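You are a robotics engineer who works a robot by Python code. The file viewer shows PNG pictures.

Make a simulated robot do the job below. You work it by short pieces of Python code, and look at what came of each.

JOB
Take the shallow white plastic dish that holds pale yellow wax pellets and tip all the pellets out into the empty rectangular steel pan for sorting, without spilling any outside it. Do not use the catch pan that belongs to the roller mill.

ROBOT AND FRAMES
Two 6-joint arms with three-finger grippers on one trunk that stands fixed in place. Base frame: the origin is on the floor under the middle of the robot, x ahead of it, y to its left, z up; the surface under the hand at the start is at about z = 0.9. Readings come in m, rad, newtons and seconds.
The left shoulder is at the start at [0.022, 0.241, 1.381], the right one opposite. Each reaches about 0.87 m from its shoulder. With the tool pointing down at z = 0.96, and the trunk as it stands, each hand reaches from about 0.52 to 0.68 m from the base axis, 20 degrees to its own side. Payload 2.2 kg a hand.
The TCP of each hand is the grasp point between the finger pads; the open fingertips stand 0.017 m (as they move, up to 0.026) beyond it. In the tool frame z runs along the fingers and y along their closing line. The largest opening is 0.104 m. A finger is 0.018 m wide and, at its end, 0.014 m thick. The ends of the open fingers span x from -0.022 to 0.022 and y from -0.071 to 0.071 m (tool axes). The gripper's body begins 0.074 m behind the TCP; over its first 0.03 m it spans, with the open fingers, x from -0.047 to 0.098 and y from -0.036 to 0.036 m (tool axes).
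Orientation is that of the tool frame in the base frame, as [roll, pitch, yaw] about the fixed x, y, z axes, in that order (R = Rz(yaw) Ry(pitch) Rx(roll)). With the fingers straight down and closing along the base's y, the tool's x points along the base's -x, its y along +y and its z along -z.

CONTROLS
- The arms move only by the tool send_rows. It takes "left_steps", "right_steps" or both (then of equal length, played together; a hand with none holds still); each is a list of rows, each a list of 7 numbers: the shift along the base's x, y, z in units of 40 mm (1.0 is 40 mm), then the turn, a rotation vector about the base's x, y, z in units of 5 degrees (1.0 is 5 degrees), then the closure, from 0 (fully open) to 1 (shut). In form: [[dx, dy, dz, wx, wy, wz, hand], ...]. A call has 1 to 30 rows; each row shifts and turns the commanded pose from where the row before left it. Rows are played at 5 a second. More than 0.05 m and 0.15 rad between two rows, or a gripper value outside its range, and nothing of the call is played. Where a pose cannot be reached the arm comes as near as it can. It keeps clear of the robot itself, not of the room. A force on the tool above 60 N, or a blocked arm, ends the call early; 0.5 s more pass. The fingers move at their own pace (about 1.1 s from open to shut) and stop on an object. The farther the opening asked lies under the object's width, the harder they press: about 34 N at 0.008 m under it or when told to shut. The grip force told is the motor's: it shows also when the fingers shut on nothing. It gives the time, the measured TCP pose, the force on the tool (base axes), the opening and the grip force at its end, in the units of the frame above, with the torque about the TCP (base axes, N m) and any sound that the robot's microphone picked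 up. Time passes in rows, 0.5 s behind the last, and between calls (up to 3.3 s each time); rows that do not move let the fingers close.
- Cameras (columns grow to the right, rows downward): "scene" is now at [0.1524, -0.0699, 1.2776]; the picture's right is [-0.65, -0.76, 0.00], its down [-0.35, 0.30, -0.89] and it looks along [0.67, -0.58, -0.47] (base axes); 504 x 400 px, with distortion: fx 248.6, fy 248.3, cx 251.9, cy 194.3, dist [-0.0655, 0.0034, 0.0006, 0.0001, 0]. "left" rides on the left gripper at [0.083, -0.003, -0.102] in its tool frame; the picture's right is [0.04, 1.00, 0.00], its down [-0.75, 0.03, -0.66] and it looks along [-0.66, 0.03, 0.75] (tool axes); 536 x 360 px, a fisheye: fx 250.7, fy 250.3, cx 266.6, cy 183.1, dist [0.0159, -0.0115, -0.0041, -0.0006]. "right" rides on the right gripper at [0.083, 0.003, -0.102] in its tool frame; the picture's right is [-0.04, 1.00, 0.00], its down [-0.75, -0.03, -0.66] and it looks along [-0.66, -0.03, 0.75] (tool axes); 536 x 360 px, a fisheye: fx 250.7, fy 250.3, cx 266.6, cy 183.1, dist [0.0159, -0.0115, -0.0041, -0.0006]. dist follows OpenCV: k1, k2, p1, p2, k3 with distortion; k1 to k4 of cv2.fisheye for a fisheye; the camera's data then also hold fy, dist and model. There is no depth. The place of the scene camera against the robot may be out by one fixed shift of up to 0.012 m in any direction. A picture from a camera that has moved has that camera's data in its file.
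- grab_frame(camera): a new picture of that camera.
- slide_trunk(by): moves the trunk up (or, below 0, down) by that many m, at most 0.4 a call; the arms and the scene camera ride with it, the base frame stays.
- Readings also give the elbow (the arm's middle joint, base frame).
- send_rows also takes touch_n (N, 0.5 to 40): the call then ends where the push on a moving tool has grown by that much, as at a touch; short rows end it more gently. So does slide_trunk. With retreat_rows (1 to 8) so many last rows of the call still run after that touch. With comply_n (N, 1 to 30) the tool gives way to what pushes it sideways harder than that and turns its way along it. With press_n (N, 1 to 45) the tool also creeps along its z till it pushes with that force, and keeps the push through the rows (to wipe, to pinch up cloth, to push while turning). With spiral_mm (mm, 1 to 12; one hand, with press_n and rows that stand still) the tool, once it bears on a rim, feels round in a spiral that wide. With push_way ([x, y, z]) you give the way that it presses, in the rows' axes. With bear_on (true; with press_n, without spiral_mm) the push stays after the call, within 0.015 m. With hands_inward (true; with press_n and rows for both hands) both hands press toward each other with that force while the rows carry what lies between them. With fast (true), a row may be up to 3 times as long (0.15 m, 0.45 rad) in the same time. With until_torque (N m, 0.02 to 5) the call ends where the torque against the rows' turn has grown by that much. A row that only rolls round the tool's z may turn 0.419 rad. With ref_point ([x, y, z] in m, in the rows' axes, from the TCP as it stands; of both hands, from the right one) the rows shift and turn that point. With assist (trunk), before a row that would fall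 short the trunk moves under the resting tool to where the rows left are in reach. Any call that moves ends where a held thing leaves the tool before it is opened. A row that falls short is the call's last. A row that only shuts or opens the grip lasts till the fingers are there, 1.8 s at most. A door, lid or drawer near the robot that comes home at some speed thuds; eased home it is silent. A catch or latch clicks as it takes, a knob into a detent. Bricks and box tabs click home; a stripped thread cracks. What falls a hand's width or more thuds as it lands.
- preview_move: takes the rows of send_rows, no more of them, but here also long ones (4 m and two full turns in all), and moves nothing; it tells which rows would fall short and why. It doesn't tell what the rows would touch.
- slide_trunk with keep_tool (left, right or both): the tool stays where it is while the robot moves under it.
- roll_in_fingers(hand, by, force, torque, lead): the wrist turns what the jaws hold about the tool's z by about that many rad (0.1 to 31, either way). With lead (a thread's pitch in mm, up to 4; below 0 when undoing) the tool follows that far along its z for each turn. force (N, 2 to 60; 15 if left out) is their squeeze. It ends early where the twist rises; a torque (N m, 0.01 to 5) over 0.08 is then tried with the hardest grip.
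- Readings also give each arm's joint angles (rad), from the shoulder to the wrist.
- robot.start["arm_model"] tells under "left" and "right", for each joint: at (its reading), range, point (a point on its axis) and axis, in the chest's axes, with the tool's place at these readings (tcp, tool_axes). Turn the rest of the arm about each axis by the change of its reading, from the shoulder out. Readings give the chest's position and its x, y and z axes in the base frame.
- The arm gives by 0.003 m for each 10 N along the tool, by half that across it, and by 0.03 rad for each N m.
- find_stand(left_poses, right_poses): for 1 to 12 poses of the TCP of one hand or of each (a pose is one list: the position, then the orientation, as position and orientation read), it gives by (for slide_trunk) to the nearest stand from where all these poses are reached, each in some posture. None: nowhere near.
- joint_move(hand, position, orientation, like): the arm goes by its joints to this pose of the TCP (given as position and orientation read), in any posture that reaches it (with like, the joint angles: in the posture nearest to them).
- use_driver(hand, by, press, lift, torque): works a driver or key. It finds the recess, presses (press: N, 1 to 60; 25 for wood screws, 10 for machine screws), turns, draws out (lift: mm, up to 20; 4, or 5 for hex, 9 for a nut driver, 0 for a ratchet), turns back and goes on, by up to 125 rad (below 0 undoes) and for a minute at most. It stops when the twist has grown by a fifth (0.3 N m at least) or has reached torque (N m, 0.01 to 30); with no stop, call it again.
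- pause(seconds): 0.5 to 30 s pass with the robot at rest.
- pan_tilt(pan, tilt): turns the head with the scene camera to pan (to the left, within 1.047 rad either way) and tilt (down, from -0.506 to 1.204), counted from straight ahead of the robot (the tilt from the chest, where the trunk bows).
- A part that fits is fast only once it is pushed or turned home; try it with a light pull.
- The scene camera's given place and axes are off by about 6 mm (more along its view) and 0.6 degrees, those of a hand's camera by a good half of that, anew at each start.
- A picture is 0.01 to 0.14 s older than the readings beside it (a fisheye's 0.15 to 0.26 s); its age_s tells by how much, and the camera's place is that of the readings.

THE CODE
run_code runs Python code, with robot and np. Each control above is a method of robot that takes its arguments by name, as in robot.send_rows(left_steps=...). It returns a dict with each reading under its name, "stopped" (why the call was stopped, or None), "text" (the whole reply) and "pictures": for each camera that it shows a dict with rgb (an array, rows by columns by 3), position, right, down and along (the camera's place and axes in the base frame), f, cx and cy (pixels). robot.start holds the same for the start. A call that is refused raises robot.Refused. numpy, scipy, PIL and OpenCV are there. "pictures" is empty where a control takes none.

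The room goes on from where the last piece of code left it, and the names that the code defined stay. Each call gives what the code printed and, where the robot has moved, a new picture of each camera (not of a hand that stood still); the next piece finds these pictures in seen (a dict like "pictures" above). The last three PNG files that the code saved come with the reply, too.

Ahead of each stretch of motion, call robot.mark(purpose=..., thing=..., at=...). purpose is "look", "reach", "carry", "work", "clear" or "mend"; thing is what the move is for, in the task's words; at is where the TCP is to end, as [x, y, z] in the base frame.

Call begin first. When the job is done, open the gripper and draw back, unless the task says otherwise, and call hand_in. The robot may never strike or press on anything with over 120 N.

Request:
begin()

```text
The code runs in /workdir/runs/start0.
clock: 0.0
left_position: [0.6139, 0.2413, 1.0895]
left_orientation: [3.142, 0.001, 3.14]
left_ft_force: [-0.8, 0.8, 0.0]
left_torque: [-0.01, 0.01, 0.0]
left_width: 0.1042
left_gripper_force: 0.0
left_joint angles: [0.929, 0.0, 0.0, 1.082, 0.0, -2.004, 0.0]
left_elbow: [0.3133, 0.2439, 1.1976]
right_position: [0.3985, -0.4642, 1.3166]
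right_orientation: [-3.141, 0.001, 3.141]
right_ft_force: [-0.4, 0.5, -0.1]
right_torque: [0.0, -0.02, 0.01]
right_width: 0.1041
right_gripper_force: 0.1
right_joint angles: [-0.159, 2.325, 0.0, 1.787, 2.286, -1.258, 0.164]
right_elbow: [0.0925, -0.4885, 1.6074]
trunk travel left (down, up): [-0.573, 0.169]
chest position: [0.0022, -0.0011, 1.3809]
chest axes: [[1.0, 0.0002, -0.0074], [-0.0002, 1.0, 0.0001], [0.0074, -0.0001, 1.0]]
head pan, tilt: [-0.709, 0.483]
at 0 s; pictures: scene, right, left
```

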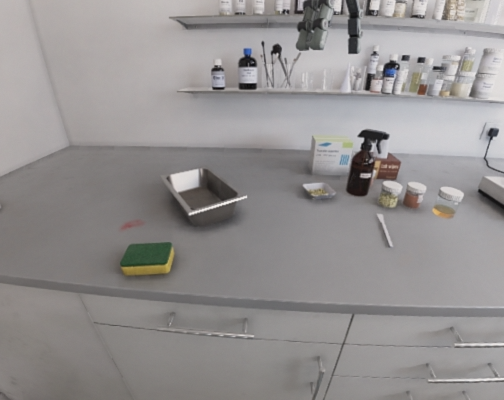

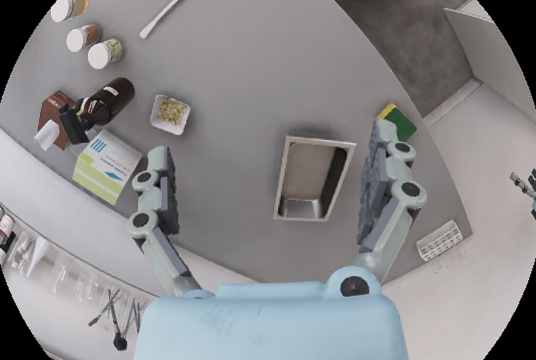

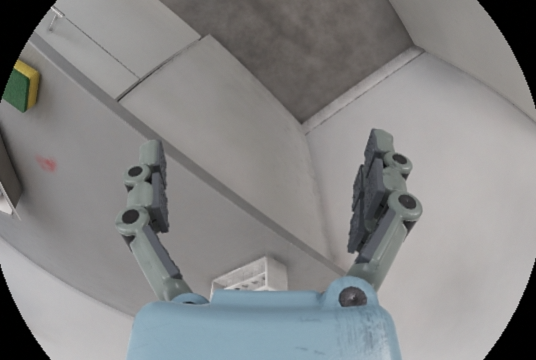

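```python
from PIL import Image
import cv2
print(robot.start.keys())
P=robot.start['pictures']
for k,v in P.items():
    print(k,{a:(b if a!='rgb' else b.shape) for a,b in v.items()})
def save(rgb,name,box=None,s=3):
    im=Image.fromarray(np.asarray(rgb).astype(np.uint8))
    if box: im=im.crop(box)
    im=im.resize((im.width*s,im.height*s),Image.BICUBIC); im.save(name)
save(P['scene']['rgb'],'a.png',None,3)
save(P['right']['rgb'],'b.png',None,3)
print(robot.start['arm_model'])
```

```text
dict_keys(['stopped', 'text', 'clock', 'left_position', 'left_orientation', 'left_ft_force', 'left_torque', 'left_width', 'left_gripper_force', 'left_joint angles', 'left_elbow', 'right_position', 'right_orientation', 'right_ft_force', 'right_torque', 'right_width', 'right_gripper_force', 'right_joint angles', 'right_elbow', 'trunk travel left (down, up)', 'chest position', 'chest axes', 'head pan, tilt', 'pictures', 'arm_model'])
scene {'position': array([ 0.1524, -0.0699,  1.2776]), 'right': array([-6.511e-01, -7.590e-01,  2.000e-04]), 'down': array([-0.3533,  0.3028, -0.8851]), 'along': array([ 0.6718, -0.5763, -0.4653]), 'f': 248.6, 'cx': 251.9, 'cy': 194.3, 'fy': 248.3, 'dist': array([-0.0655,  0.0034,  0.0006,  0.0001,  0.    ]), 'model': 'radial', 'age_s': 0.024, 'rgb': (400, 504, 3)}
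right {'position': array([ 0.3157, -0.4606,  1.42  ]), 'right': array([0.0388, 0.9992, 0.0011]), 'down': array([ 0.7542, -0.03  ,  0.656 ]), 'along': array([ 0.6555, -0.0246, -0.7548]), 'f': 250.7, 'cx': 266.6, 'cy': 183.1, 'fy': 250.3, 'dist': array([ 0.0159, -0.0115, -0.0041, -0.0006]), 'model': 'fisheye', 'age_s': 0.217, 'rgb': (360, 536, 3)}
left {'position': array([0.5319, 0.2384, 1.1922]), 'right': array([-0.0406,  0.9992,  0.0019]), 'down': array([0.7542, 0.0295, 0.656 ]), 'along': array([ 0.6554,  0.0281, -0.7548]), 'f': 250.7, 'cx': 266.6, 'cy': 183.1, 'fy': 250.3, 'dist': array([ 0.0159, -0.0115, -0.0041, -0.0006]), 'model': 'fisheye', 'age_s': 0.236, 'rgb': (360, 536, 3)}
{'left': {'at': [0.92886, -0.00017, 0.0, 1.08193, -0.00035, -2.00381, -0.00035], 'range': [[-1.15192, 2.96706], [-0.40143, 2.56563], [0.0, 0.0], [0.03491, 2.51327], [-2.86234, 2.86234], [-2.00713, 2.00713], [-3.00197, 3.00197]], 'point': [[0.0194, 0.1704, 0.0002], [0.0194, 0.2414, 0.0002], [0.1019, 0.2413, -0.0614], [0.3126, 0.2413, -0.1808], [0.4173, 0.2413, -0.1651], [0.6122, 0.2412, -0.0732], [0.6126, 0.2412, -0.1282]], 'axis': [[0.0, -1.0, 0.0001], [0.5984, 0.0001, 0.8012], [0.0, 0.0, 0.0], [-0.0002, -1.0, 0.0002], [-0.9046, 0.0, -0.4263], [0.0, -1.0, -0.0001], [-0.0074, -0.0001, 1.0]], 'slides': [False, False, False, False, False, False, False], 'tcp': [0.6137, 0.2413, -0.2854], 'tool_axes': [[-1.0, 0.0003, -0.0074], [0.0003, 1.0, 0.0001], [0.0074, 0.0001, -1.0]]}, 'right': {'at': [-0.15952, 2.32478, 0.0, 1.78652, 2.28603, -1.25926, 0.16406], 'range': [[-1.15192, 2.96706], [-0.40143, 2.56563], [0.0, 0.0], [0.03491, 2.51327], [-2.86234, 2.86234], [-2.00713, 2.00713], [-3.00197, 3.00197]], 'point': [[0.0194, -0.17, 0.0003], [0.0194, -0.241, 0.0003], [0.0306, -0.3161, 0.0699], [0.0867, -0.4912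, 0.2274], [0.1918, -0.497, 0.2161], [0.3945, -0.4634, 0.1516], [0.3949, -0.4634, 0.0966]], 'axis': [[0.0, -1.0, 0.0001], [-0.9874, 0.0, 0.1584], [0.0, 0.0, 0.0], [0.1155, 0.6846, 0.7197], [0.9413, 0.156, -0.2994], [0.1638, -0.9865, 0.0008], [0.0075, 0.0004, -1.0]], 'slides': [False, False, False, False, False, False, False], 'tcp': [0.3961, -0.4633, -0.0605], 'tool_axes': [[-1.0, -0.0004, -0.0075], [-0.0004, 1.0, 0.0004], [0.0075, 0.0004, -1.0]]}}
at 0 s; pictures: a.png, b.png
```

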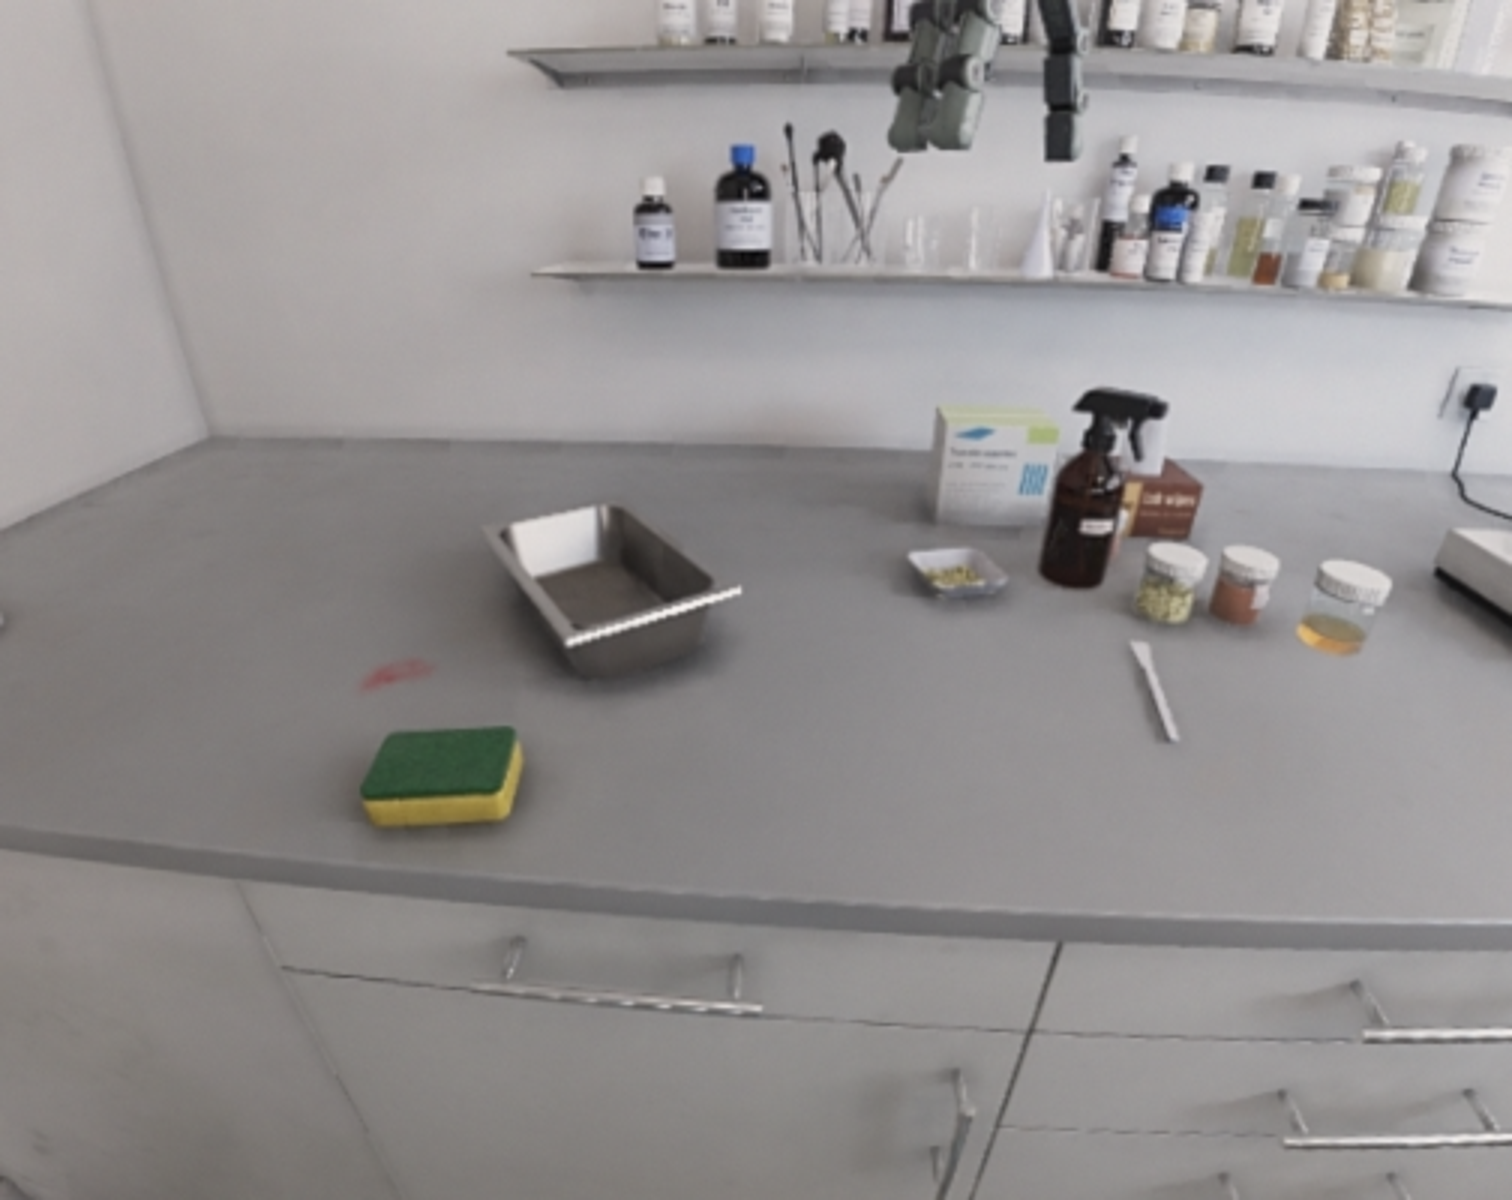

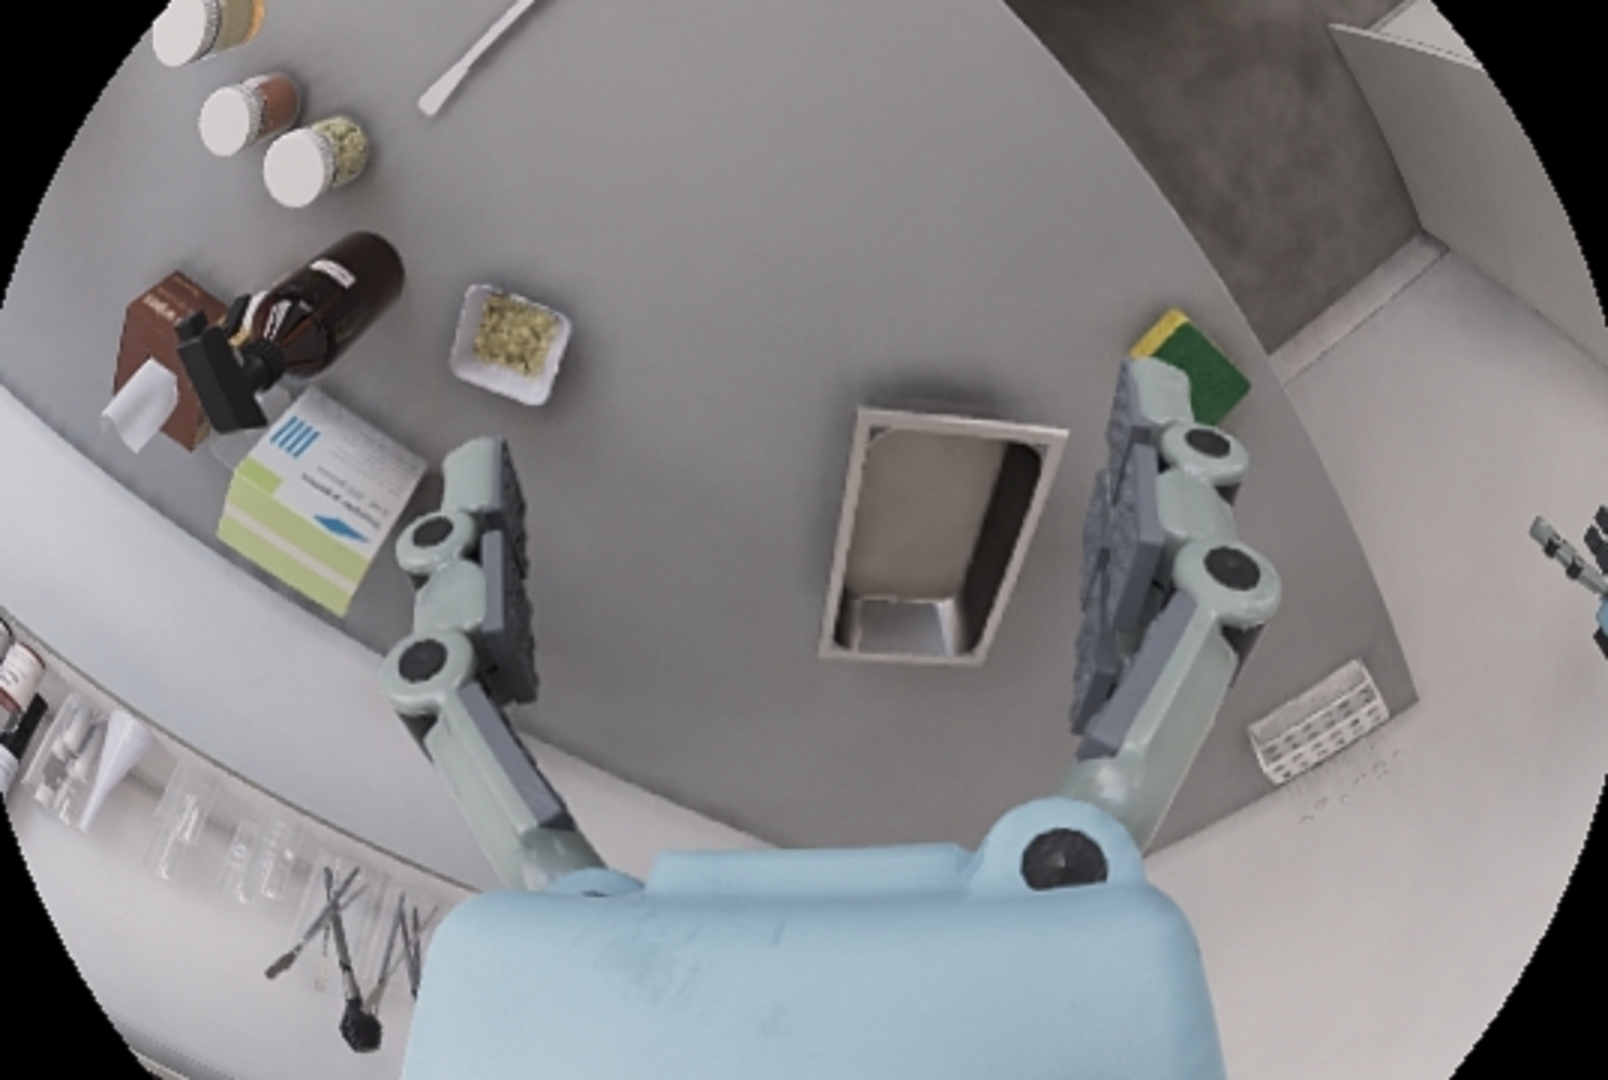

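```python
def ray(c,u,v):
    K=np.array([[c['f'],0,c['cx']],[0,c['fy'],c['cy']],[0,0,1.]])
    p=np.array([[[u,v]]],float)
    if c['model']=='fisheye': n=cv2.fisheye.undistortPoints(p,K,np.array(c['dist'],float))[0,0]
    else: n=cv2.undistortPoints(p,K,np.array(c['dist'],float))[0,0]
    d=n[0]*np.array(c['right'])+n[1]*np.array(c['down'])+np.array(c['along'])
    return np.array(c['position']),d/np.linalg.norm(d)
def proj(c,X):
    X=np.atleast_2d(X).astype(float)-np.array(c['position'])
    Y=np.stack([X@np.array(c['right']),X@np.array(c['down']),X@np.array(c['along'])],1)
    K=np.array([[c['f'],0,c['cx']],[0,c['fy'],c['cy']],[0,0,1.]])
    if c['model']=='fisheye': p=cv2.fisheye.projectPoints(Y[None],np.zeros(3),np.zeros(3),K,np.array(c['dist'],float))[0][0]
    else: p=cv2.projectPoints(Y,np.zeros(3),np.zeros(3),K,np.array(c['dist'],float))[0][:,0]
    return p
def onz(c,u,v,z):
    o,d=ray(c,u,v); return o+d*(z-o[2])/d[2]
def tri(obs):
    A=np.zeros((3,3));b=np.zeros(3);L=[]
    for c,u,v in obs:
        o,d=ray(c,u,v);M=np.eye(3)-np.outer(d,d);A+=M;b+=M@o;L.append((o,M))
    X=np.linalg.solve(A,b)
    return X,[float(np.linalg.norm(M@(X-o))) for o,M in L]
def avg(cam,n=8):
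    fr=[robot.grab_frame(camera=cam)['pictures'][cam] for i in range(n)]
    c=dict(fr[-1]); c['rgb']=np.mean([f['rgb'].astype(float) for f in fr],0).round().astype(np.uint8); return c
S0=avg('scene');R0=avg('right')
def zoom(c,name,box,s=12,pts=None):
    im=Image.fromarray(c['rgb']).crop(box); im=im.resize((im.width*s,im.height*s),Image.BICUBIC)
    a=np.array(im)
    for u in range((box[0]//10+1)*10,box[2],10):
        x=int((u+.5-box[0])*s); cv2.line(a,(x,0),(x,10),(255,0,0),1); cv2.putText(a,str(u),(x-12,22),0,.4,(255,0,0))
    for v in range((box[1]//10+1)*10,box[3],10):
        y=int((v+.5-box[1])*s); cv2.line(a,(0,y),(10,y),(255,0,0),1); cv2.putText(a,str(v),(12,y+4),0,.4,(255,0,0))
    if pts is not None:
        for p in pts: cv2.circle(a,(int((p[0]+.5-box[0])*s),int((p[1]+.5-box[1])*s)),2,(255,0,0),-1)
    Image.fromarray(a).save(name)
zoom(S0,'a.png',(290,170,350,215),18)
zoom(R0,'b.png',(140,85,200,145),16)
print(robot.grab_frame(camera='scene')['text'])
```

```text
taken
at 0 s; pictures: a.png, b.png
```

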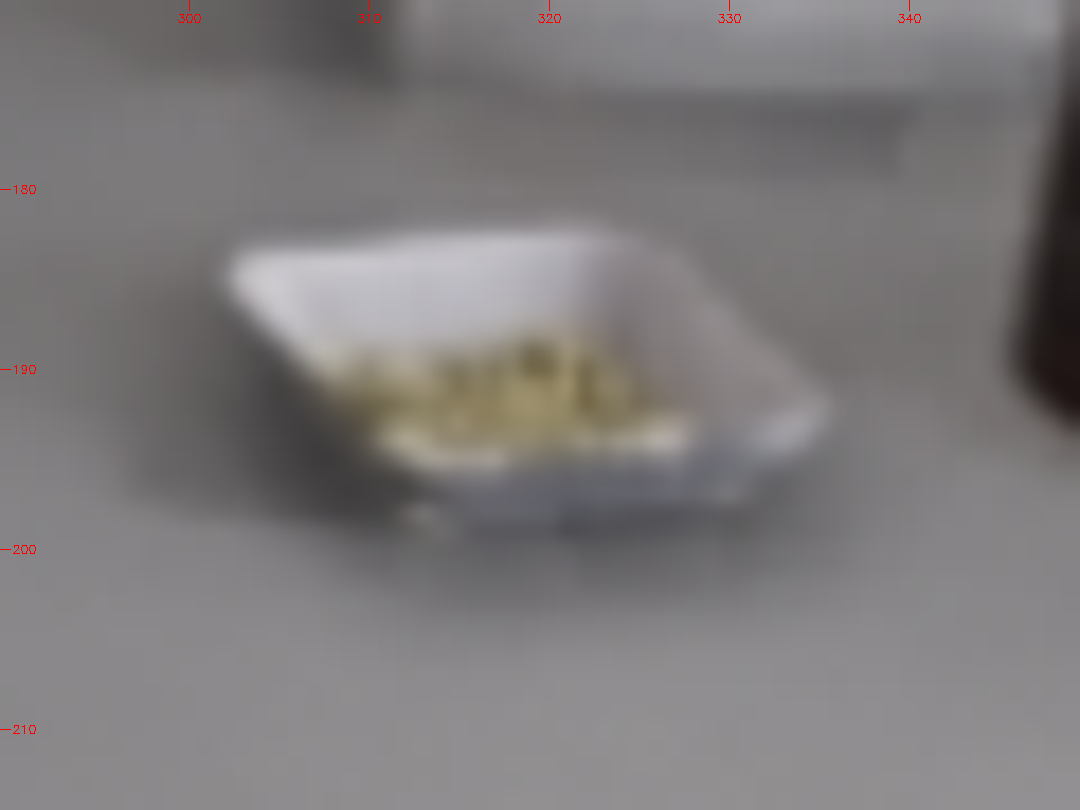

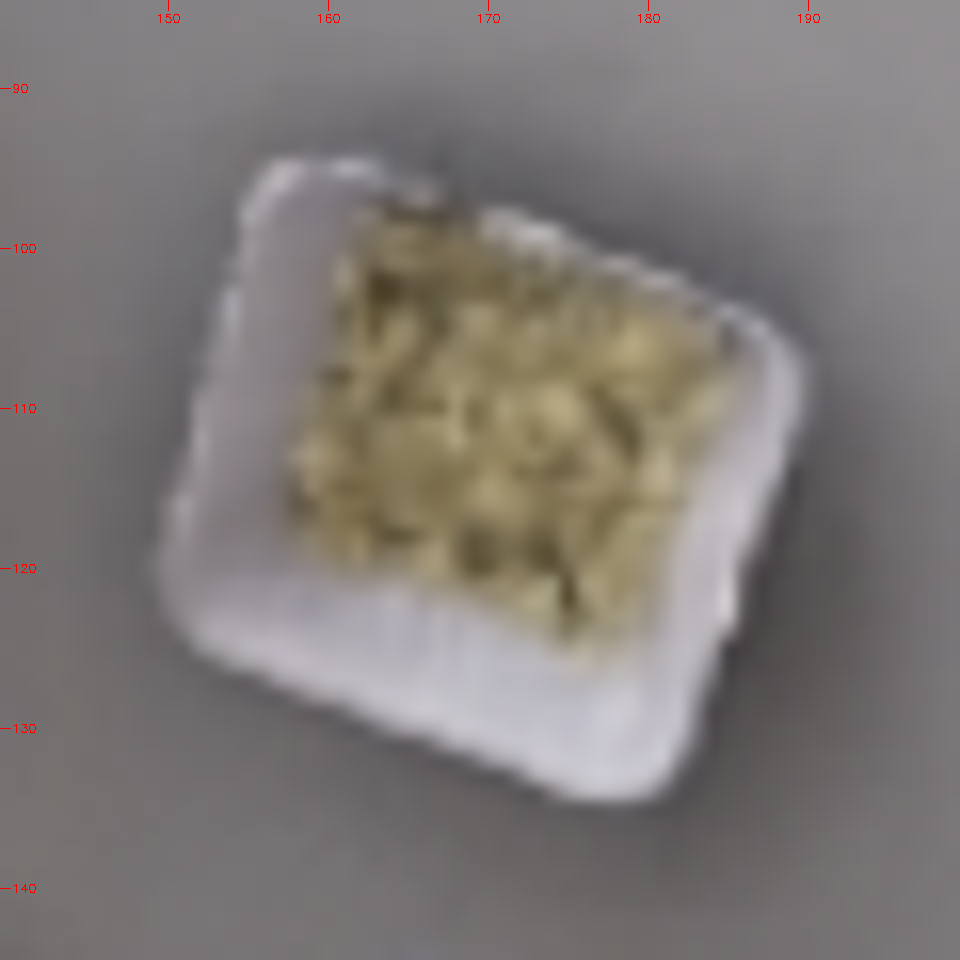

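```python
zoom(S0,'a.png',(150,155,260,235),10)
zoom(R0,'b.png',(260,120,370,230),10)
# dish virtual corners
# right cam: image down = +x, right=+y
dR={'nearR':(155.5,92.5),'nearL':(190.8,105),'farL':(181,136.5),'farR':(148.5,124)}
dS={'nearR':(337,193),'nearL':(312.5,195.8),'farL':(300.3,183.5),'farR':(325.5,182)}
for k in dR:
    print(k,tri([(R0,*dR[k]),(S0,*dS[k])]))
pR={'nearR':(860/3-.33,408/3-.33),'nearL':(1069/3-.33,431/3-.33),'farL':(980/3-.33,665/3-.33),'farR':(820/3-.33,657/3-.33)}
pS={'nearR':(742/3-.33,590/3-.33),'nearL':(566/3-.33,643/3-.33),'farL':(482/3-.33,528/3-.33),'farR':(618/3-.33,500/3-.33)}
for k in pR:
    print(k,tri([(R0,*pR[k]),(S0,*pS[k])]))
print('spatula',tri([(R0,427/3-.33,108/3-.33),(S0,1138/3-.33,643/3-.33)]))
L0=avg('left')
print('stain',tri([(L0,47,163),(S0,132,224.5)]))
```

```text
nearR (array([ 0.48024928, -0.69954987,  0.93365487]), [0.007857935316271237, 0.007857935316271186])
nearL (array([ 0.51787384, -0.62592278,  0.93406256]), [0.006625121666985991, 0.006625121666985889])
farL (array([ 0.59543531, -0.66562231,  0.9332057 ]), [0.007735402805952403, 0.007735402805952244])
farR (array([ 0.55219028, -0.73980117,  0.93293915]), [0.0054543672318228915, 0.005454367231822854])
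nearR (array([ 0.58049911, -0.42692182,  0.97550778]), [0.005513996247573612, 0.005513996247573713])
nearL (array([ 0.60243002, -0.27281376,  0.97415529]), [0.006001290202339486, 0.006001290202339364])
farL (array([ 0.85686786, -0.31033599,  0.97500025]), [0.004682249981953418, 0.004682249981953059])
farR (array([ 0.83979513, -0.46049711,  0.97208938]), [0.00457853128860633, 0.004578531288606565])
spatula (array([ 0.35215362, -0.71156647,  0.91615641]), [0.006303338130782202, 0.006303338130782191])
stain (array([ 0.75216107, -0.17370913,  0.90702476]), [0.006196211933180275, 0.006196211933180107])
at 0 s; pictures: a.png, b.png
```

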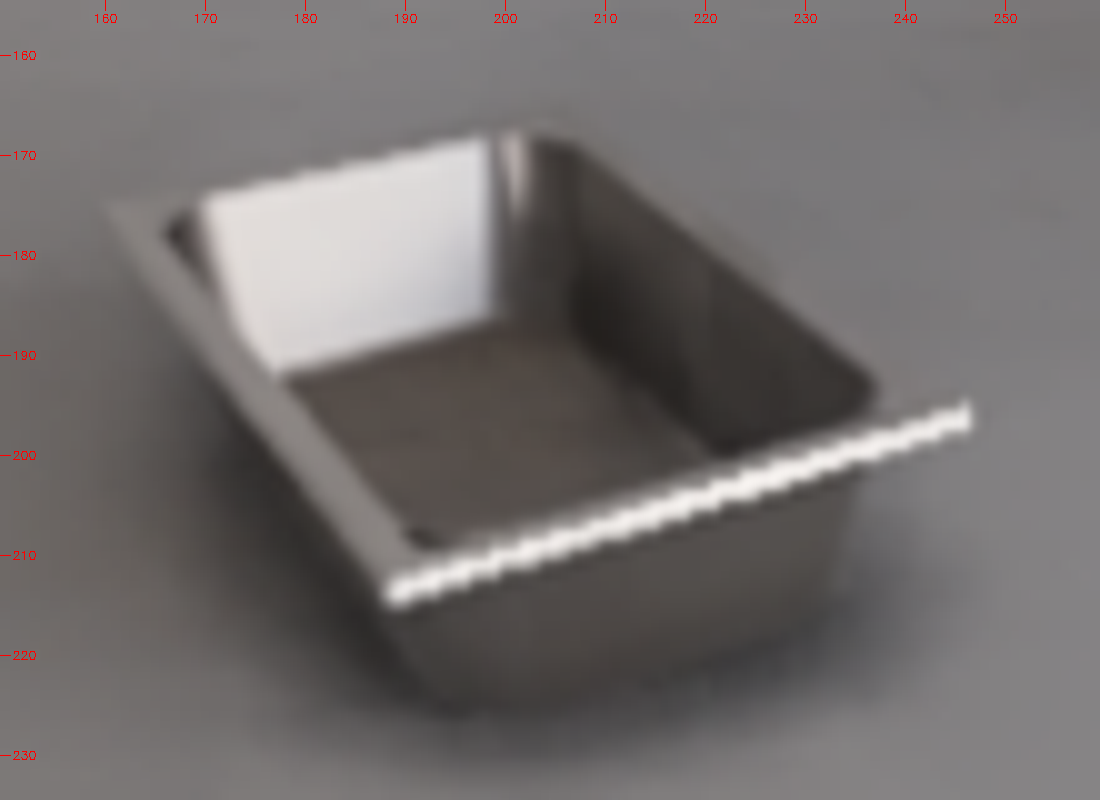

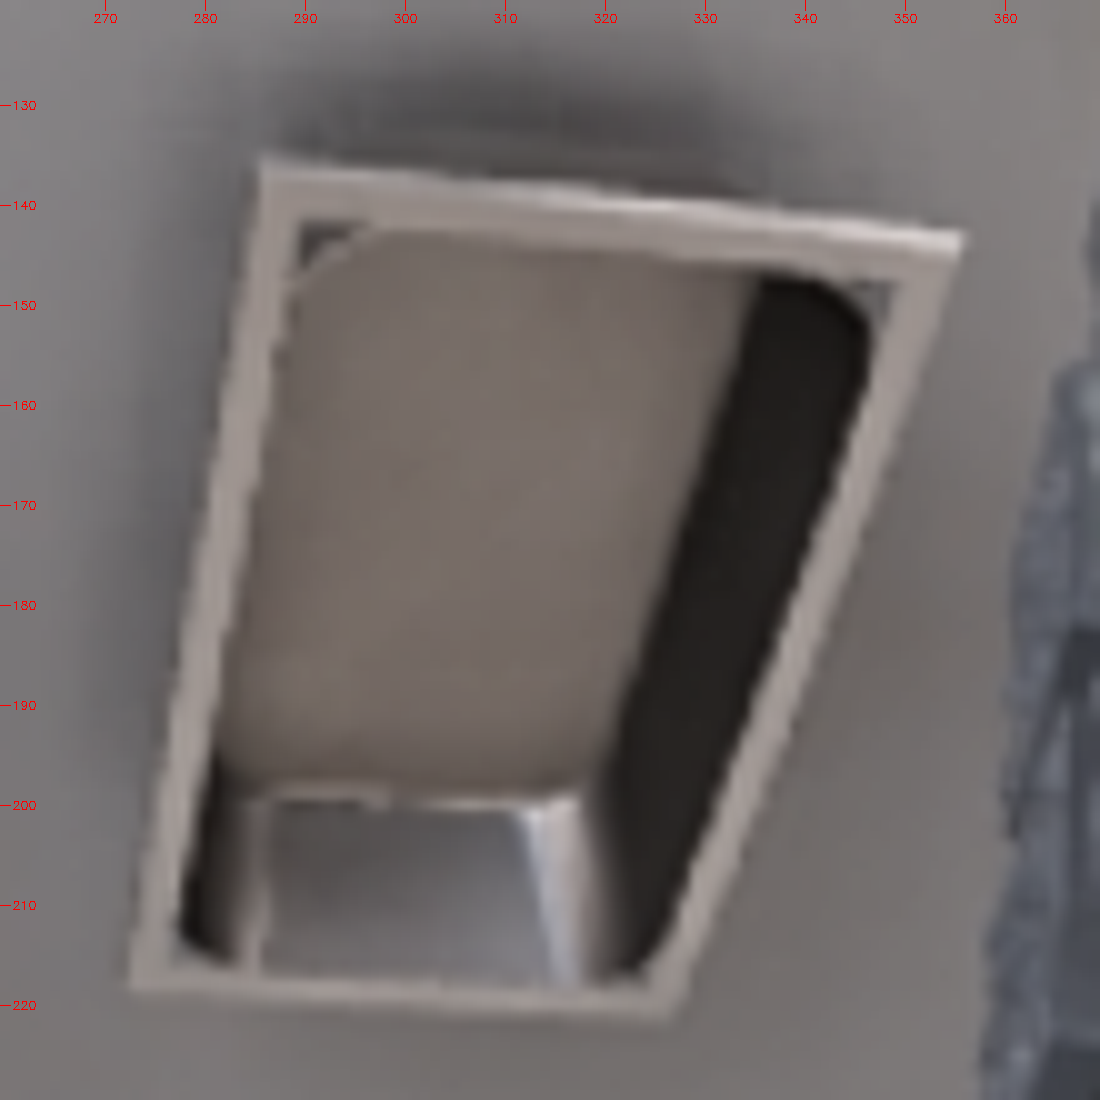

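```python
from scipy.spatial.transform import Rotation as Rot
from scipy.optimize import least_squares
np.set_printoptions(precision=4,suppress=True,linewidth=160)
t3=lambda u,v:(u/3-.33,v/3-.33)
print('spray head',tri([(R0,*t3(215,380)),(S0,*t3(1120,395))]))
print('spray nozzle',tri([(R0,*t3(188,320)),(S0,*t3(1165,405))]))
print('spray base front',onz(S0,*t3(1075,587),0.9), onz(R0,*t3(392,243),0.9))
print('jar1 lid',tri([(R0,*t3(294,170)),(S0,*t3(1176,556))]))
print('jar2 lid',tri([(R0,*t3(225,121)),(S0,*t3(1250,558))]))
print('box corner',onz(R0,*t3(428,462),0.9),onz(R0,*t3(314,388),0.9))
print('spatula',onz(S0,*t3(1138,643),0.9),onz(S0,*t3(1175,740),0.9))
for z in (0.925,0.933):
    D={k:onz(R0,*dR[k],z) for k in dR}; print(z,D, np.mean(list(D.values()),0))
    a=list(D.values()); print([np.linalg.norm(a[i]-a[(i+1)%4]) for i in range(4)])
pR={'nearR':(285.6,136.3),'nearL':(356.2,143.6),'farL':(326.8,221.7),'farR':(272.2,218.6)}
for z in (0.965,0.974):
    D={k:onz(R0,*pR[k],z) for k in pR}; print(z,D, np.mean(list(D.values()),0))
    a=list(D.values()); print([np.linalg.norm(a[i]-a[(i+1)%4]) for i in range(4)])
print('edge',[onz(S0,*t3(*p),0.9) for p in [(10,828),(750,893),(1500,920)]])
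print('wall',[onz(S0,*t3(*p),0.9) for p in [(210,436),(900,450),(1500,472)]])
AM=robot.start['arm_model']['right']
CH=np.array(robot.start['chest position']); CA=np.array(robot.start['chest axes']).T
def fk(q,full=False,ch=None):
    ch=CH if ch is None else ch
    R=np.eye(3);t=np.zeros(3);pts=[]
    for i in range(7):
        p=np.array(AM['point'][i]);a=np.array(AM['axis'][i])
        pts.append(ch+CA@(R@p+t))
        if np.linalg.norm(a)<.5: continue
        Ri=Rot.from_rotvec(a/np.linalg.norm(a)*(q[i]-AM['at'][i])).as_matrix()
        t=R@(p-Ri@p)+t;R=R@Ri
    pos=ch+CA@(R@np.array(AM['tcp'])+t);Rt=CA@R@np.array(AM['tool_axes']).T
    return (pos,Rt,pts) if full else (pos,Rt)
q0=np.array(robot.start['right_joint angles'])
print(fk(q0,True))
```

```text
spray head (array([ 0.4494, -0.7853,  1.1151]), [0.00703588815112988, 0.007035888151129881])
spray nozzle (array([ 0.4098, -0.7901,  1.1135]), [0.005524205111401549, 0.005524205111401494])
spray base front [ 0.4658 -0.7971  0.9   ] [ 0.4445 -0.7767  0.9   ]
jar1 lid (array([ 0.3645, -0.7893,  0.9768]), [0.006518160206748446, 0.006518160206748437])
jar2 lid (array([ 0.3132, -0.8366,  0.9795]), [0.00644755754991698, 0.006447557549917057])
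box corner [ 0.6487 -0.8085  0.9   ] [ 0.5595 -0.9011  0.9   ]
spatula [ 0.3667 -0.7363  0.9   ] [ 0.2804 -0.6161  0.9   ]
0.925 {'nearR': array([ 0.4758, -0.707 ,  0.925 ]), 'nearL': array([ 0.5153, -0.6317,  0.925 ]), 'farL': array([ 0.5924, -0.672 ,  0.925 ]), 'farR': array([ 0.5508, -0.7464,  0.925 ])} [ 0.5336 -0.6893  0.925 ]
[np.float64(0.08504733800499557), np.float64(0.08703815180642559), np.float64(0.08522906028894683), np.float64(0.08461834232061109)]
0.933 {'nearR': array([ 0.4732, -0.7031,  0.933 ]), 'nearL': array([ 0.5121, -0.6289,  0.933 ]), 'farL': array([ 0.588 , -0.6686,  0.933 ]), 'farR': array([ 0.547 , -0.7417,  0.933 ])} [ 0.5301 -0.6856  0.933 ]
[np.float64(0.08367283557259166), np.float64(0.08563147460551371), np.float64(0.08385162093074154), np.float64(0.0832507731517932)]
0.965 {'nearR': array([ 0.5826, -0.4307,  0.965 ]), 'nearL': array([ 0.6029, -0.273 ,  0.965 ]), 'farL': array([ 0.8643, -0.3089,  0.965 ]), 'farR': array([ 0.8415, -0.465 ,  0.965 ])} [ 0.7228 -0.3694  0.965 ]
[np.float64(0.15899242011046283), np.float64(0.26382786478477976), np.float64(0.15781220146378766), np.float64(0.26120100049101214)]
0.974 {'nearR': array([ 0.5773, -0.4313,  0.974 ]), 'nearL': array([ 0.5972, -0.2767,  0.974 ]), 'farL': array([ 0.8534, -0.3119,  0.974 ]), 'farR': array([ 0.8311, -0.4649,  0.974 ])} [ 0.7148 -0.3712  0.974 ]
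[np.float64(0.15584751509728878), np.float64(0.25860929163519075), np.float64(0.15469064143483366), np.float64(0.25603438729448663)]
edge [array([0.7599, 0.103 , 0.9   ]), array([ 0.3914, -0.2696,  0.9   ]), array([ 0.0635, -0.5956,  0.9   ])]
wall [array([ 1.8155, -0.1494,  0.9   ]), array([ 0.9066, -1.0313,  0.9   ]), array([ 0.1873, -1.7649,  0.9   ])]
(array([ 0.3981, -0.4642,  1.3176]), array([[-1.0001, -0.001 ,  0.0015],
       [-0.001 ,  1.    ,  0.0005],
       [-0.0015,  0.0005, -1.0001]]), [array([ 0.0216, -0.1711,  1.381 ]), array([ 0.0217, -0.2421,  1.381 ]), array([ 0.0333, -0.3172,  1.4506]), array([ 0.0906, -0.4923,  1.6077]), array([ 0.1956, -0.498 ,  1.5956]), array([ 0.3978, -0.4643,  1.5297]), array([ 0.3979, -0.4643,  1.4747])])
at 0 s; pictures: none, as the robot has not moved
```

```python
idx=[0,1,3,4,5,6]
lo=np.array([AM['range'][i][0] for i in idx]);hi=np.array([AM['range'][i][1] for i in idx])
def ik(pos,R,qs,ch=None):
    def f(x):
        q=np.zeros(7);q[idx]=x;p,Rr=fk(q,ch=ch)
        return np.r_[p-pos,0.3*Rot.from_matrix(Rr@R.T).as_rotvec()]
    s=least_squares(f,np.clip(np.array(qs)[idx],lo+1e-3,hi-1e-3),bounds=(lo,hi))
    q=np.zeros(7);q[idx]=s.x;return q,np.linalg.norm(s.fun)
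def allik(pos,R,n=30,ch=None):
    rng=np.random.default_rng(0);out=[]
    for i in range(n):
        q=np.zeros(7);q[idx]=rng.uniform(lo,hi);q,e=ik(pos,R,q,ch)
        if e<1e-3 and not any(np.abs(q-o).max()<.05 for o in out): out.append(q)
    return out
d2r=np.pi/180
Rz=lambda a:Rot.from_euler('z',a).as_matrix()
def Rrel(th):
    s,c=np.sin(th),np.cos(th);return np.array([[-c,0,-s],[0,1,0],[s,0,-c]]).T
dc=np.array([0.5336,-0.6893,0.925]);dyaw=-27.7*d2r
th=33*d2r
Rg=Rz(dyaw)@Rrel(th);pg=dc+np.array([0,0,.006])+Rz(dyaw)@np.array([-.008,0,0])
for q in allik(pg,Rg): print('grasp',q,fk(q,True)[2][3])
pp=pg-0.05*Rg[:,2]+np.array([0,0,.03])
sol=allik(pp,Rg)
for q in sol: print('pre',q,fk(q,True)[2][3])
```

```text
grasp [ 0.4292  0.7565  0.      0.8817  0.6605 -0.8894  0.0374] [ 0.1518 -0.4776  1.1658]
pre [ 0.2402  0.9286  0.      1.2528  0.75   -1.0488  0.2664] [ 0.0989 -0.5168  1.188 ]
pre [ 0.2401  0.9286  0.      1.2527 -2.3915  1.0486 -2.8754] [ 0.0989 -0.5168  1.188 ]
at 0 s; pictures: none, as the robot has not moved
```

```python
def boxpts(x,y,z,n=5):
    g=np.meshgrid(np.linspace(*x,n),np.linspace(*y,n),np.linspace(*z,n));return np.stack([a.ravel() for a in g],1)
HAND=np.vstack([boxpts((-.022,.022),(.052,.071),(-.03,.02)),boxpts((-.009,.009),(-.071,-.052),(-.03,.02)),
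 boxpts((-.022,.022),(-.08,.08),(-.074,-.015)),boxpts((-.047,.098),(-.036,.036),(-.104,-.074)),boxpts((-.05,.11),(-.045,.045),(-.135,-.104)),boxpts((-.05,.05),(-.05,.05),(-.25,-.135))])
def spray_clear(p,R):
    W=p+HAND@R.T
    def cyl(c,r,zt): 
        d=np.maximum(np.linalg.norm(W[:,:2]-c,axis=1)-r,0);h=np.maximum(W[:,2]-zt,0);return np.hypot(d,h).min()
    return min(cyl([.46,-.808],.04,1.06),cyl([.475,-.79],.02,1.12),cyl([.445,-.79],.02,1.12),cyl([.415,-.79],.02,1.12))
pp=pg-0.07*Rg[:,2]+np.array([0,0,.02])
qp,e=ik(pp,Rg,sol[0]);print(pp,qp,e)
for s in np.linspace(0,1,11):
    q=q0+(qp-q0)*s;p,R,pts=fk(q,True);print(round(s,1),p,R[:,2],pts[3],round(spray_clear(p,R),3))
print(spray_clear(pg,Rg),(pg+HAND@Rg.T)[:,2].min())
def rows_between(p0,R0_,p1,R1,n,h,ease=True):
    s=np.linspace(0,1,n+1)
    if ease: s=(1-np.cos(np.pi*s))/2
    rv=Rot.from_matrix(R1@R0_.T).as_rotvec()
    return [list((p1-p0)*d/.04)+list(rv*d/(5*d2r))+[h] for d in np.diff(s)]
def cur(r): return np.array(r['right_position']),Rot.from_euler('xyz',r['right_orientation']).as_matrix()
p0,Rs=cur(robot.start)
print(robot.preview_move(right_steps=rows_between(p0,Rs,pp,Rg,16,0))['text'])
```

```text
[ 0.4928 -0.6679  1.0097] [ 0.1794  0.9724  0.      1.3226  0.7775 -1.0493  0.3233] 6.272260625725812e-09
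0.0 [ 0.3981 -0.4642  1.3176] [ 0.0015  0.0005 -1.0001] [ 0.0906 -0.4923  1.6077] 0.295
0.1 [ 0.4137 -0.505   1.3081] [ 0.1074 -0.0123 -0.9942] [ 0.0781 -0.5217  1.5743] 0.257
0.2 [ 0.427  -0.5445  1.2939] [ 0.2031 -0.0304 -0.9787] [ 0.0677 -0.5459  1.5368] 0.218
0.3 [ 0.438  -0.5816  1.2745] [ 0.286  -0.0537 -0.9568] [ 0.0597 -0.5647  1.4959] 0.179
0.4 [ 0.4471 -0.615   1.2497] [ 0.3544 -0.0817 -0.9316] [ 0.0544 -0.5775  1.4526] 0.139
0.5 [ 0.4548 -0.6435  1.2193] [ 0.4075 -0.1129 -0.9063] [ 0.0521 -0.5842  1.4078] 0.097
0.6 [ 0.4616 -0.6655  1.1839] [ 0.4457 -0.1456 -0.8833] [ 0.0529 -0.5847  1.3624] 0.056
0.7 [ 0.4682 -0.6799  1.144 ] [ 0.4703 -0.1776 -0.8645] [ 0.0568 -0.5789  1.3176] 0.022
0.8 [ 0.4753 -0.6857  1.1007] [ 0.4829 -0.2072 -0.8509] [ 0.0636 -0.567   1.2742] 0.009
0.9 [ 0.4833 -0.6818  1.0554] [ 0.486  -0.2328 -0.8424] [ 0.0731 -0.5491  1.2333] 0.014
1.0 [ 0.4928 -0.6679  1.0097] [ 0.4822 -0.2532 -0.8387] [ 0.0849 -0.5256  1.1957] 0.025
0.016405192001244535 0.902244529870761
every row is in reach
at 0 s; pictures: scene
```

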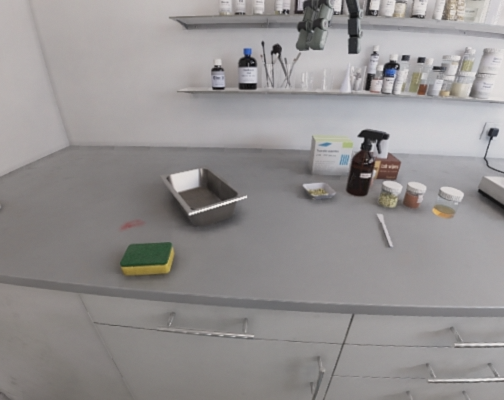

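```python
q=q0.copy()
rv=Rot.from_matrix(Rg@Rs.T).as_rotvec()
for s in np.linspace(0,1,11):
    q,e=ik(p0+(pp-p0)*s,Rot.from_rotvec(rv*s).as_matrix()@Rs,q);print(round(s,1),q,round(e,4))
pc=np.array([0.7228,-0.3694,0.965]);pyaw=-7.7*d2r
def dishR(phi,alpha,head):
    a=np.array([np.cos(alpha),np.sin(alpha),0]);ax=np.cross([0,0,1],a)
    R=Rot.from_rotvec(ax*phi).as_matrix();z=(R@Rrel(th))[:,2]
    return Rz(head-np.arctan2(z[1],z[0]))@R
tcp_d=np.array([-.008,0,.006])
for sg in (1,-1):
  for head in (-10,15):
    print('side',sg,'head',head);q=qp.copy()
    lip=np.array([.04,.04*sg,0])
    for phi in (0,20,40,60,80,100,115):
        Rd=dishR(phi*d2r,sg*42*d2r,head*d2r);L=pc+np.array([0.02,0,.04 if phi<30 else .012])
        p=L+Rd@(tcp_d-lip);R=Rd@Rrel(th);q,e=ik(p,R,q)
        a=Rd@np.array([0,0,1.]) if phi else Rd@lip
        print(phi,p,q,round(e,4),'low',round((p+HAND@R.T)[:,2].min(),3),'pour az',round(np.arctan2(a[1],a[0])/d2r))
```

```text
0.0 [-0.162   2.3258  0.      1.7871  2.2852 -1.2556  0.1661] 0.0
0.1 [-0.1797  2.2267  0.      1.7969  2.151  -1.1973  0.2455] 0.0
0.2 [-0.2031  2.1314  0.      1.7962  2.0171 -1.143   0.3182] 0.0
0.3 [-0.2358  2.0458  0.      1.7846  1.8909 -1.0848  0.382 ] 0.0
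0.4 [-0.2841  1.9785  0.      1.7612  1.7815 -1.011   0.4373] 0.0
0.5 [-0.3575  1.9404  0.      1.7254  1.6991 -0.9086  0.4885] 0.0
0.6 [-0.464   1.9391  0.      1.6764  1.6498 -0.7697  0.5436] 0.0
0.7 [-0.6033  1.9721  0.      1.6134  1.6302 -0.5999  0.6112] 0.0
0.8 [-0.7667  2.0283  0.      1.5349  1.6263 -0.4158  0.7011] 0.0
0.9 [-0.9448  2.0967  0.      1.439   1.6082 -0.2346  0.8359] 0.0
1.0 [-1.1318  2.1696  0.      1.3226  1.3836 -0.0725  1.2034] 0.0
side 1 head -10
0 [ 0.6886 -0.4005  1.011 ] [ 0.7249  0.2659  0.      1.0505  0.18   -1.2063  0.0426] 0.0 low 0.982 pour az 35
20 [ 0.7172 -0.42    1.032 ] [ 1.1062  0.2594  0.      0.4619  0.1398 -1.1896 -0.7153] 0.0 low 0.991 pour az 66
40 [ 0.7572 -0.411   1.0217] [ 1.2264  0.2262  0.      0.1844  0.1041 -0.9384 -1.5925] 0.0191 low 0.973 pour az 112
60 [ 0.7596 -0.3894  1.0341] [ 0.9585  0.2042  0.      0.6627  0.1069 -0.9316 -1.9858] 0.0 low 0.972 pour az 135
80 [ 0.7454 -0.3742  1.0395] [ 0.6762  0.1934  0.      1.0493  0.0558 -0.7343 -2.1235] 0.0 low 0.97 pour az 144
100 [ 0.7273 -0.3625  1.0374] [ 0.4986  0.1705  0.      1.1494 -0.1525 -0.3472 -2.0798] 0.0 low 0.97 pour az 148
115 [ 0.7144 -0.3549  1.0311] [ 0.4431  0.1454  0.      1.0593 -1.9496 -0.1188 -0.4042] 0.0 low 0.963 pour az 149
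side 1 head 15
0 [ 0.7068 -0.4205  1.011 ] [ 0.8914  0.3533  0.      0.7135  0.5282 -1.1346 -0.5868] 0.0 low 0.982 pour az 60
20 [ 0.741 -0.426  1.032] [ 1.2451  0.3     0.      0.1844  0.3199 -1.0744 -1.2784] 0.0244 low 0.991 pour az 91
40 [ 0.7734 -0.4011  1.0217] [ 1.2271  0.2582  0.      0.1844  0.3362 -0.9735 -2.1356] 0.0398 low 0.973 pour az 137
60 [ 0.7665 -0.3805  1.0341] [ 1.1951  0.2654  0.      0.1844  0.5552 -0.816  -2.7477] 0.0011 low 0.972 pour az 160
80 [ 0.7472 -0.3727  1.0395] [ 0.7508  0.3158  0.      0.8761  0.7908 -0.782  -2.9212] 0.0 low 0.97 pour az 169
100 [ 0.7259 -0.3697  1.0374] [ 0.4921  0.3223  0.      1.1902  0.8792 -0.5269 -3.002 ] 0.0372 low 0.97 pour az 173
115 [ 0.7109 -0.3682  1.0311] [ 0.36    0.2921  0.      1.3262  0.819  -0.3104 -3.002 ] 0.0777 low 0.963 pour az 174
side -1 head -10
0 [ 0.7025 -0.3217  1.011 ] [ 0.7449  0.1135  0.      1.0506  0.0181 -1.2189  0.1216] 0.0 low 0.982 pour az -55
20 [ 0.7361 -0.3131  1.032 ] [ 1.119   0.0897  0.      0.4633  0.0014 -1.1929  0.7555] 0.0 low 0.995 pour az -86
40 [ 0.7705 -0.3352  1.0217] [ 1.2331  0.1138  0.      0.1843  0.0067 -0.939   1.6059] 0.019 low 0.973 pour az -132
60 [ 0.7654 -0.3563  1.0341] [ 0.9638  0.1491  0.      0.6633  0.0403 -0.9342  2.0743] 0.0 low 0.975 pour az -155
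80 [ 0.7469 -0.3658  1.0395] [ 0.6783  0.177   0.      1.0494  0.0326 -0.7361  2.3645] 0.0 low 0.977 pour az -164
100 [ 0.7259 -0.3706  1.0374] [ 0.496   0.1868  0.      1.1493 -0.1212 -0.3437  2.6876] 0.0 low 0.973 pour az -168
115 [ 0.7111 -0.3733  1.0311] [0.4374 0.1812 0.     1.0593 1.1187 0.1058 1.5397] 0.0 low 0.963 pour az -169
side -1 head 15
0 [ 0.6861 -0.3432  1.011 ] [ 0.7195  0.2533  0.      1.0642  0.4131 -1.2543 -0.3977] 0.0 low 0.982 pour az -30
20 [ 0.7129 -0.3212  1.032 ] [ 0.9926  0.1662  0.      0.7029  0.2394 -1.3375  0.2565] 0.0 low 0.995 pour az -61
40 [ 0.7535 -0.3267  1.0217] [ 1.2299  0.1614  0.      0.1844  0.2645 -0.9957  1.0348] 0.0097 low 0.973 pour az -107
60 [ 0.7578 -0.348   1.0341] [ 1.2694  0.2216  0.      0.0349  0.5379 -0.7465  1.2517] 0.0116 low 0.975 pour az -130
80 [ 0.745  -0.3644  1.0395] [ 1.1766  0.2883  0.      0.0349  1.1538 -0.6019  0.9422] 0.039 low 0.977 pour az -139
100 [ 0.728  -0.3776  1.0374] [ 0.5779  0.3491  0.      0.9516  1.3603 -0.5138  1.2591] 0.0 low 0.973 pour az -143
115 [ 0.7158 -0.3863  1.0311] [ 0.5574  0.3465  0.      0.7947  2.1746 -0.5332  0.5621] 0.0 low 0.963 pour az -144
at 0 s; pictures: none, as the robot has not moved
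```

```python
ch2=CH+np.array([0,0,-.11])
sg=-1;lip=np.array([.04,.04*sg,0]);q=qp.copy()
for phi in (0,20,30,40,50,60,80,100,115):
    Rd=dishR(phi*d2r,sg*40*d2r,-6*d2r,);L=pc+np.array([0.0,0,.04 if phi<30 else .015])
    p=L+Rd@(tcp_d-lip);R=Rd@Rrel(th);q,e=ik(p,R,q,ch2)
    print(phi,p,q,round(e,4),'low',round((p+HAND@R.T)[:,2].min(),3),'elbow',fk(q,True,ch2)[2][3])
print('grasp',ik(pg,Rg,qp,ch2),fk(ik(pg,Rg,qp,ch2)[0],True,ch2)[2][3])
for p1 in ([.515,-.615,1.06],[.52,-.63,1.04]):
    p1=np.array(p1);q1,e=ik(p1,Rg,qp,ch2);print(p1,q1,e)
    for s in np.linspace(0,1,11):
        q=q0+(q1-q0)*s;p,R,pts=fk(q,True,ch2);print(round(s,1),p,R[:,2],pts[3],round(spray_clear(p,R),3))
```

```text
0 [ 0.6792 -0.3246  1.011 ] [ 0.7756  0.1605  0.      1.3509  0.1003 -1.5469  0.0545] 0.0 low 0.982 elbow [ 0.2791 -0.2968  1.0487]
20 [ 0.712  -0.3138  1.032 ] [ 1.0641  0.1145  0.      0.9248  0.0504 -1.6099  0.6725] 0.0 low 0.995 elbow [ 0.3336 -0.2811  1.13  ]
30 [ 0.7362 -0.3201  1.0164] [ 1.1825  0.1143  0.      0.6366  0.0416 -1.4514  1.143 ] 0.0 low 0.974 elbow [ 0.3481 -0.2811  1.1679]
40 [ 0.7498 -0.3346  1.0248] [ 1.2044  0.1347  0.      0.6002  0.0542 -1.3745  1.5514] 0.0 low 0.977 elbow [ 0.3495 -0.288   1.1754]
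50 [ 0.751  -0.3478  1.0317] [ 1.0943  0.1624  0.      0.8068  0.0865 -1.3605  1.8386] 0.0 low 0.978 elbow [ 0.3357 -0.2974  1.1406]
60 [ 0.7457 -0.357   1.0371] [ 0.962   0.1911  0.      1.0292  0.1219 -1.315   2.0403] 0.0 low 0.979 elbow [ 0.3144 -0.3071  1.1013]
80 [ 0.7274 -0.3676  1.0426] [ 0.7094  0.246   0.      1.3567  0.1692 -1.0849  2.3212] 0.0 low 0.982 elbow [ 0.26   -0.3255  1.0367]
100 [ 0.7066 -0.3736  1.0405] [ 0.4925  0.2832  0.      1.5045  0.1466 -0.6951  2.546 ] 0.0 low 0.978 elbow [ 0.2024 -0.3379  0.9938]
115 [ 0.6919 -0.3772  1.0341] [ 0.3787  0.2869  0.      1.4895  0.0248 -0.3272  2.7626] 0.0 low 0.968 elbow [ 0.1697 -0.3391  0.9754]
grasp (array([ 0.3959,  0.9108,  0.    ,  1.1743,  0.7267, -1.1346,  0.187 ]), np.float64(5.314283808578517e-15)) [ 0.1297 -0.5131  1.0878]
[ 0.515 -0.615  1.06 ] [ 0.4037  1.0537  0.      1.5905  0.794  -1.4637  0.4609] 4.289644729881645e-12
0.0 [ 0.3981 -0.4642  1.2076] [ 0.0015  0.0005 -1.0001] [ 0.0906 -0.4923  1.4977] 0.244
0.1 [ 0.4023 -0.4984  1.203 ] [ 0.0736 -0.0208 -0.9971] [ 0.074  -0.52    1.4678] 0.21
0.2 [ 0.4073 -0.5298  1.1946] [ 0.143  -0.0438 -0.9888] [ 0.0609 -0.5433  1.4336] 0.178
0.3 [ 0.4136 -0.5579  1.1829] [ 0.2081 -0.0683 -0.9758] [ 0.0518 -0.5617  1.396 ] 0.148
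0.4 [ 0.4216 -0.5819  1.1683] [ 0.2677 -0.0941 -0.9589] [ 0.0472 -0.575   1.3561] 0.121
0.5 [ 0.4315 -0.6014  1.1513] [ 0.3209 -0.1208 -0.9394] [ 0.0473 -0.5829  1.3148] 0.098
0.6 [ 0.4437 -0.6158  1.1328] [ 0.3669 -0.148  -0.9184] [ 0.0523 -0.5853  1.2733] 0.081
0.7 [ 0.4581 -0.6246  1.1136] [ 0.4058 -0.1753 -0.8971] [ 0.0619 -0.5821  1.2326] 0.069
0.8 [ 0.4749 -0.6276  1.0944] [ 0.4376 -0.2022 -0.8762] [ 0.076  -0.5735  1.1939] 0.065
0.9 [ 0.494  -0.6244  1.0762] [ 0.4628 -0.2282 -0.8566] [ 0.0941 -0.5595  1.1582] 0.069
1.0 [ 0.515 -0.615  1.06 ] [ 0.4822 -0.2532 -0.8387] [ 0.1154 -0.5404  1.1263] 0.08
[ 0.52 -0.63  1.04] [ 0.401   1.0294  0.      1.5185  0.7765 -1.4098  0.4105] 6.574206482674171e-13
0.0 [ 0.3981 -0.4642  1.2076] [ 0.0015  0.0005 -1.0001] [ 0.0906 -0.4923  1.4977] 0.244
0.1 [ 0.4046 -0.5006  1.2037] [ 0.0829 -0.0202 -0.9964] [ 0.074  -0.5205  1.4671] 0.209
0.2 [ 0.4113 -0.5345  1.1957] [ 0.1597 -0.0431 -0.9863] [ 0.0609 -0.5441  1.4321] 0.174
0.3 [ 0.4187 -0.5651  1.1839] [ 0.2298 -0.068  -0.9709] [ 0.0519 -0.5626  1.3937] 0.141
0.4 [ 0.4272 -0.5917  1.1684] [ 0.292  -0.0945 -0.9518] [ 0.0475 -0.5758  1.3528] 0.112
0.5 [ 0.4372 -0.6135  1.1499] [ 0.3452 -0.122  -0.9306] [ 0.0479 -0.5833  1.3106] 0.085
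0.6 [ 0.4491 -0.6298  1.129 ] [ 0.3892 -0.1499 -0.9089] [ 0.0531 -0.5852  1.2683] 0.067
0.7 [ 0.4633 -0.6401  1.1065] [ 0.4241 -0.1776 -0.8881] [ 0.0631 -0.5813  1.2269] 0.053
0.8 [ 0.4798 -0.6437  1.0835] [ 0.4505 -0.2044 -0.8691] [ 0.0776 -0.5717  1.1876] 0.05
0.9 [ 0.4988 -0.6404  1.0609] [ 0.4695 -0.2297 -0.8526] [ 0.0961 -0.5565  1.1515] 0.053
1.0 [ 0.52 -0.63  1.04] [ 0.4822 -0.2532 -0.8387] [ 0.1178 -0.5361  1.1194] 0.066
at 0 s; pictures: none, as the robot has not moved
```

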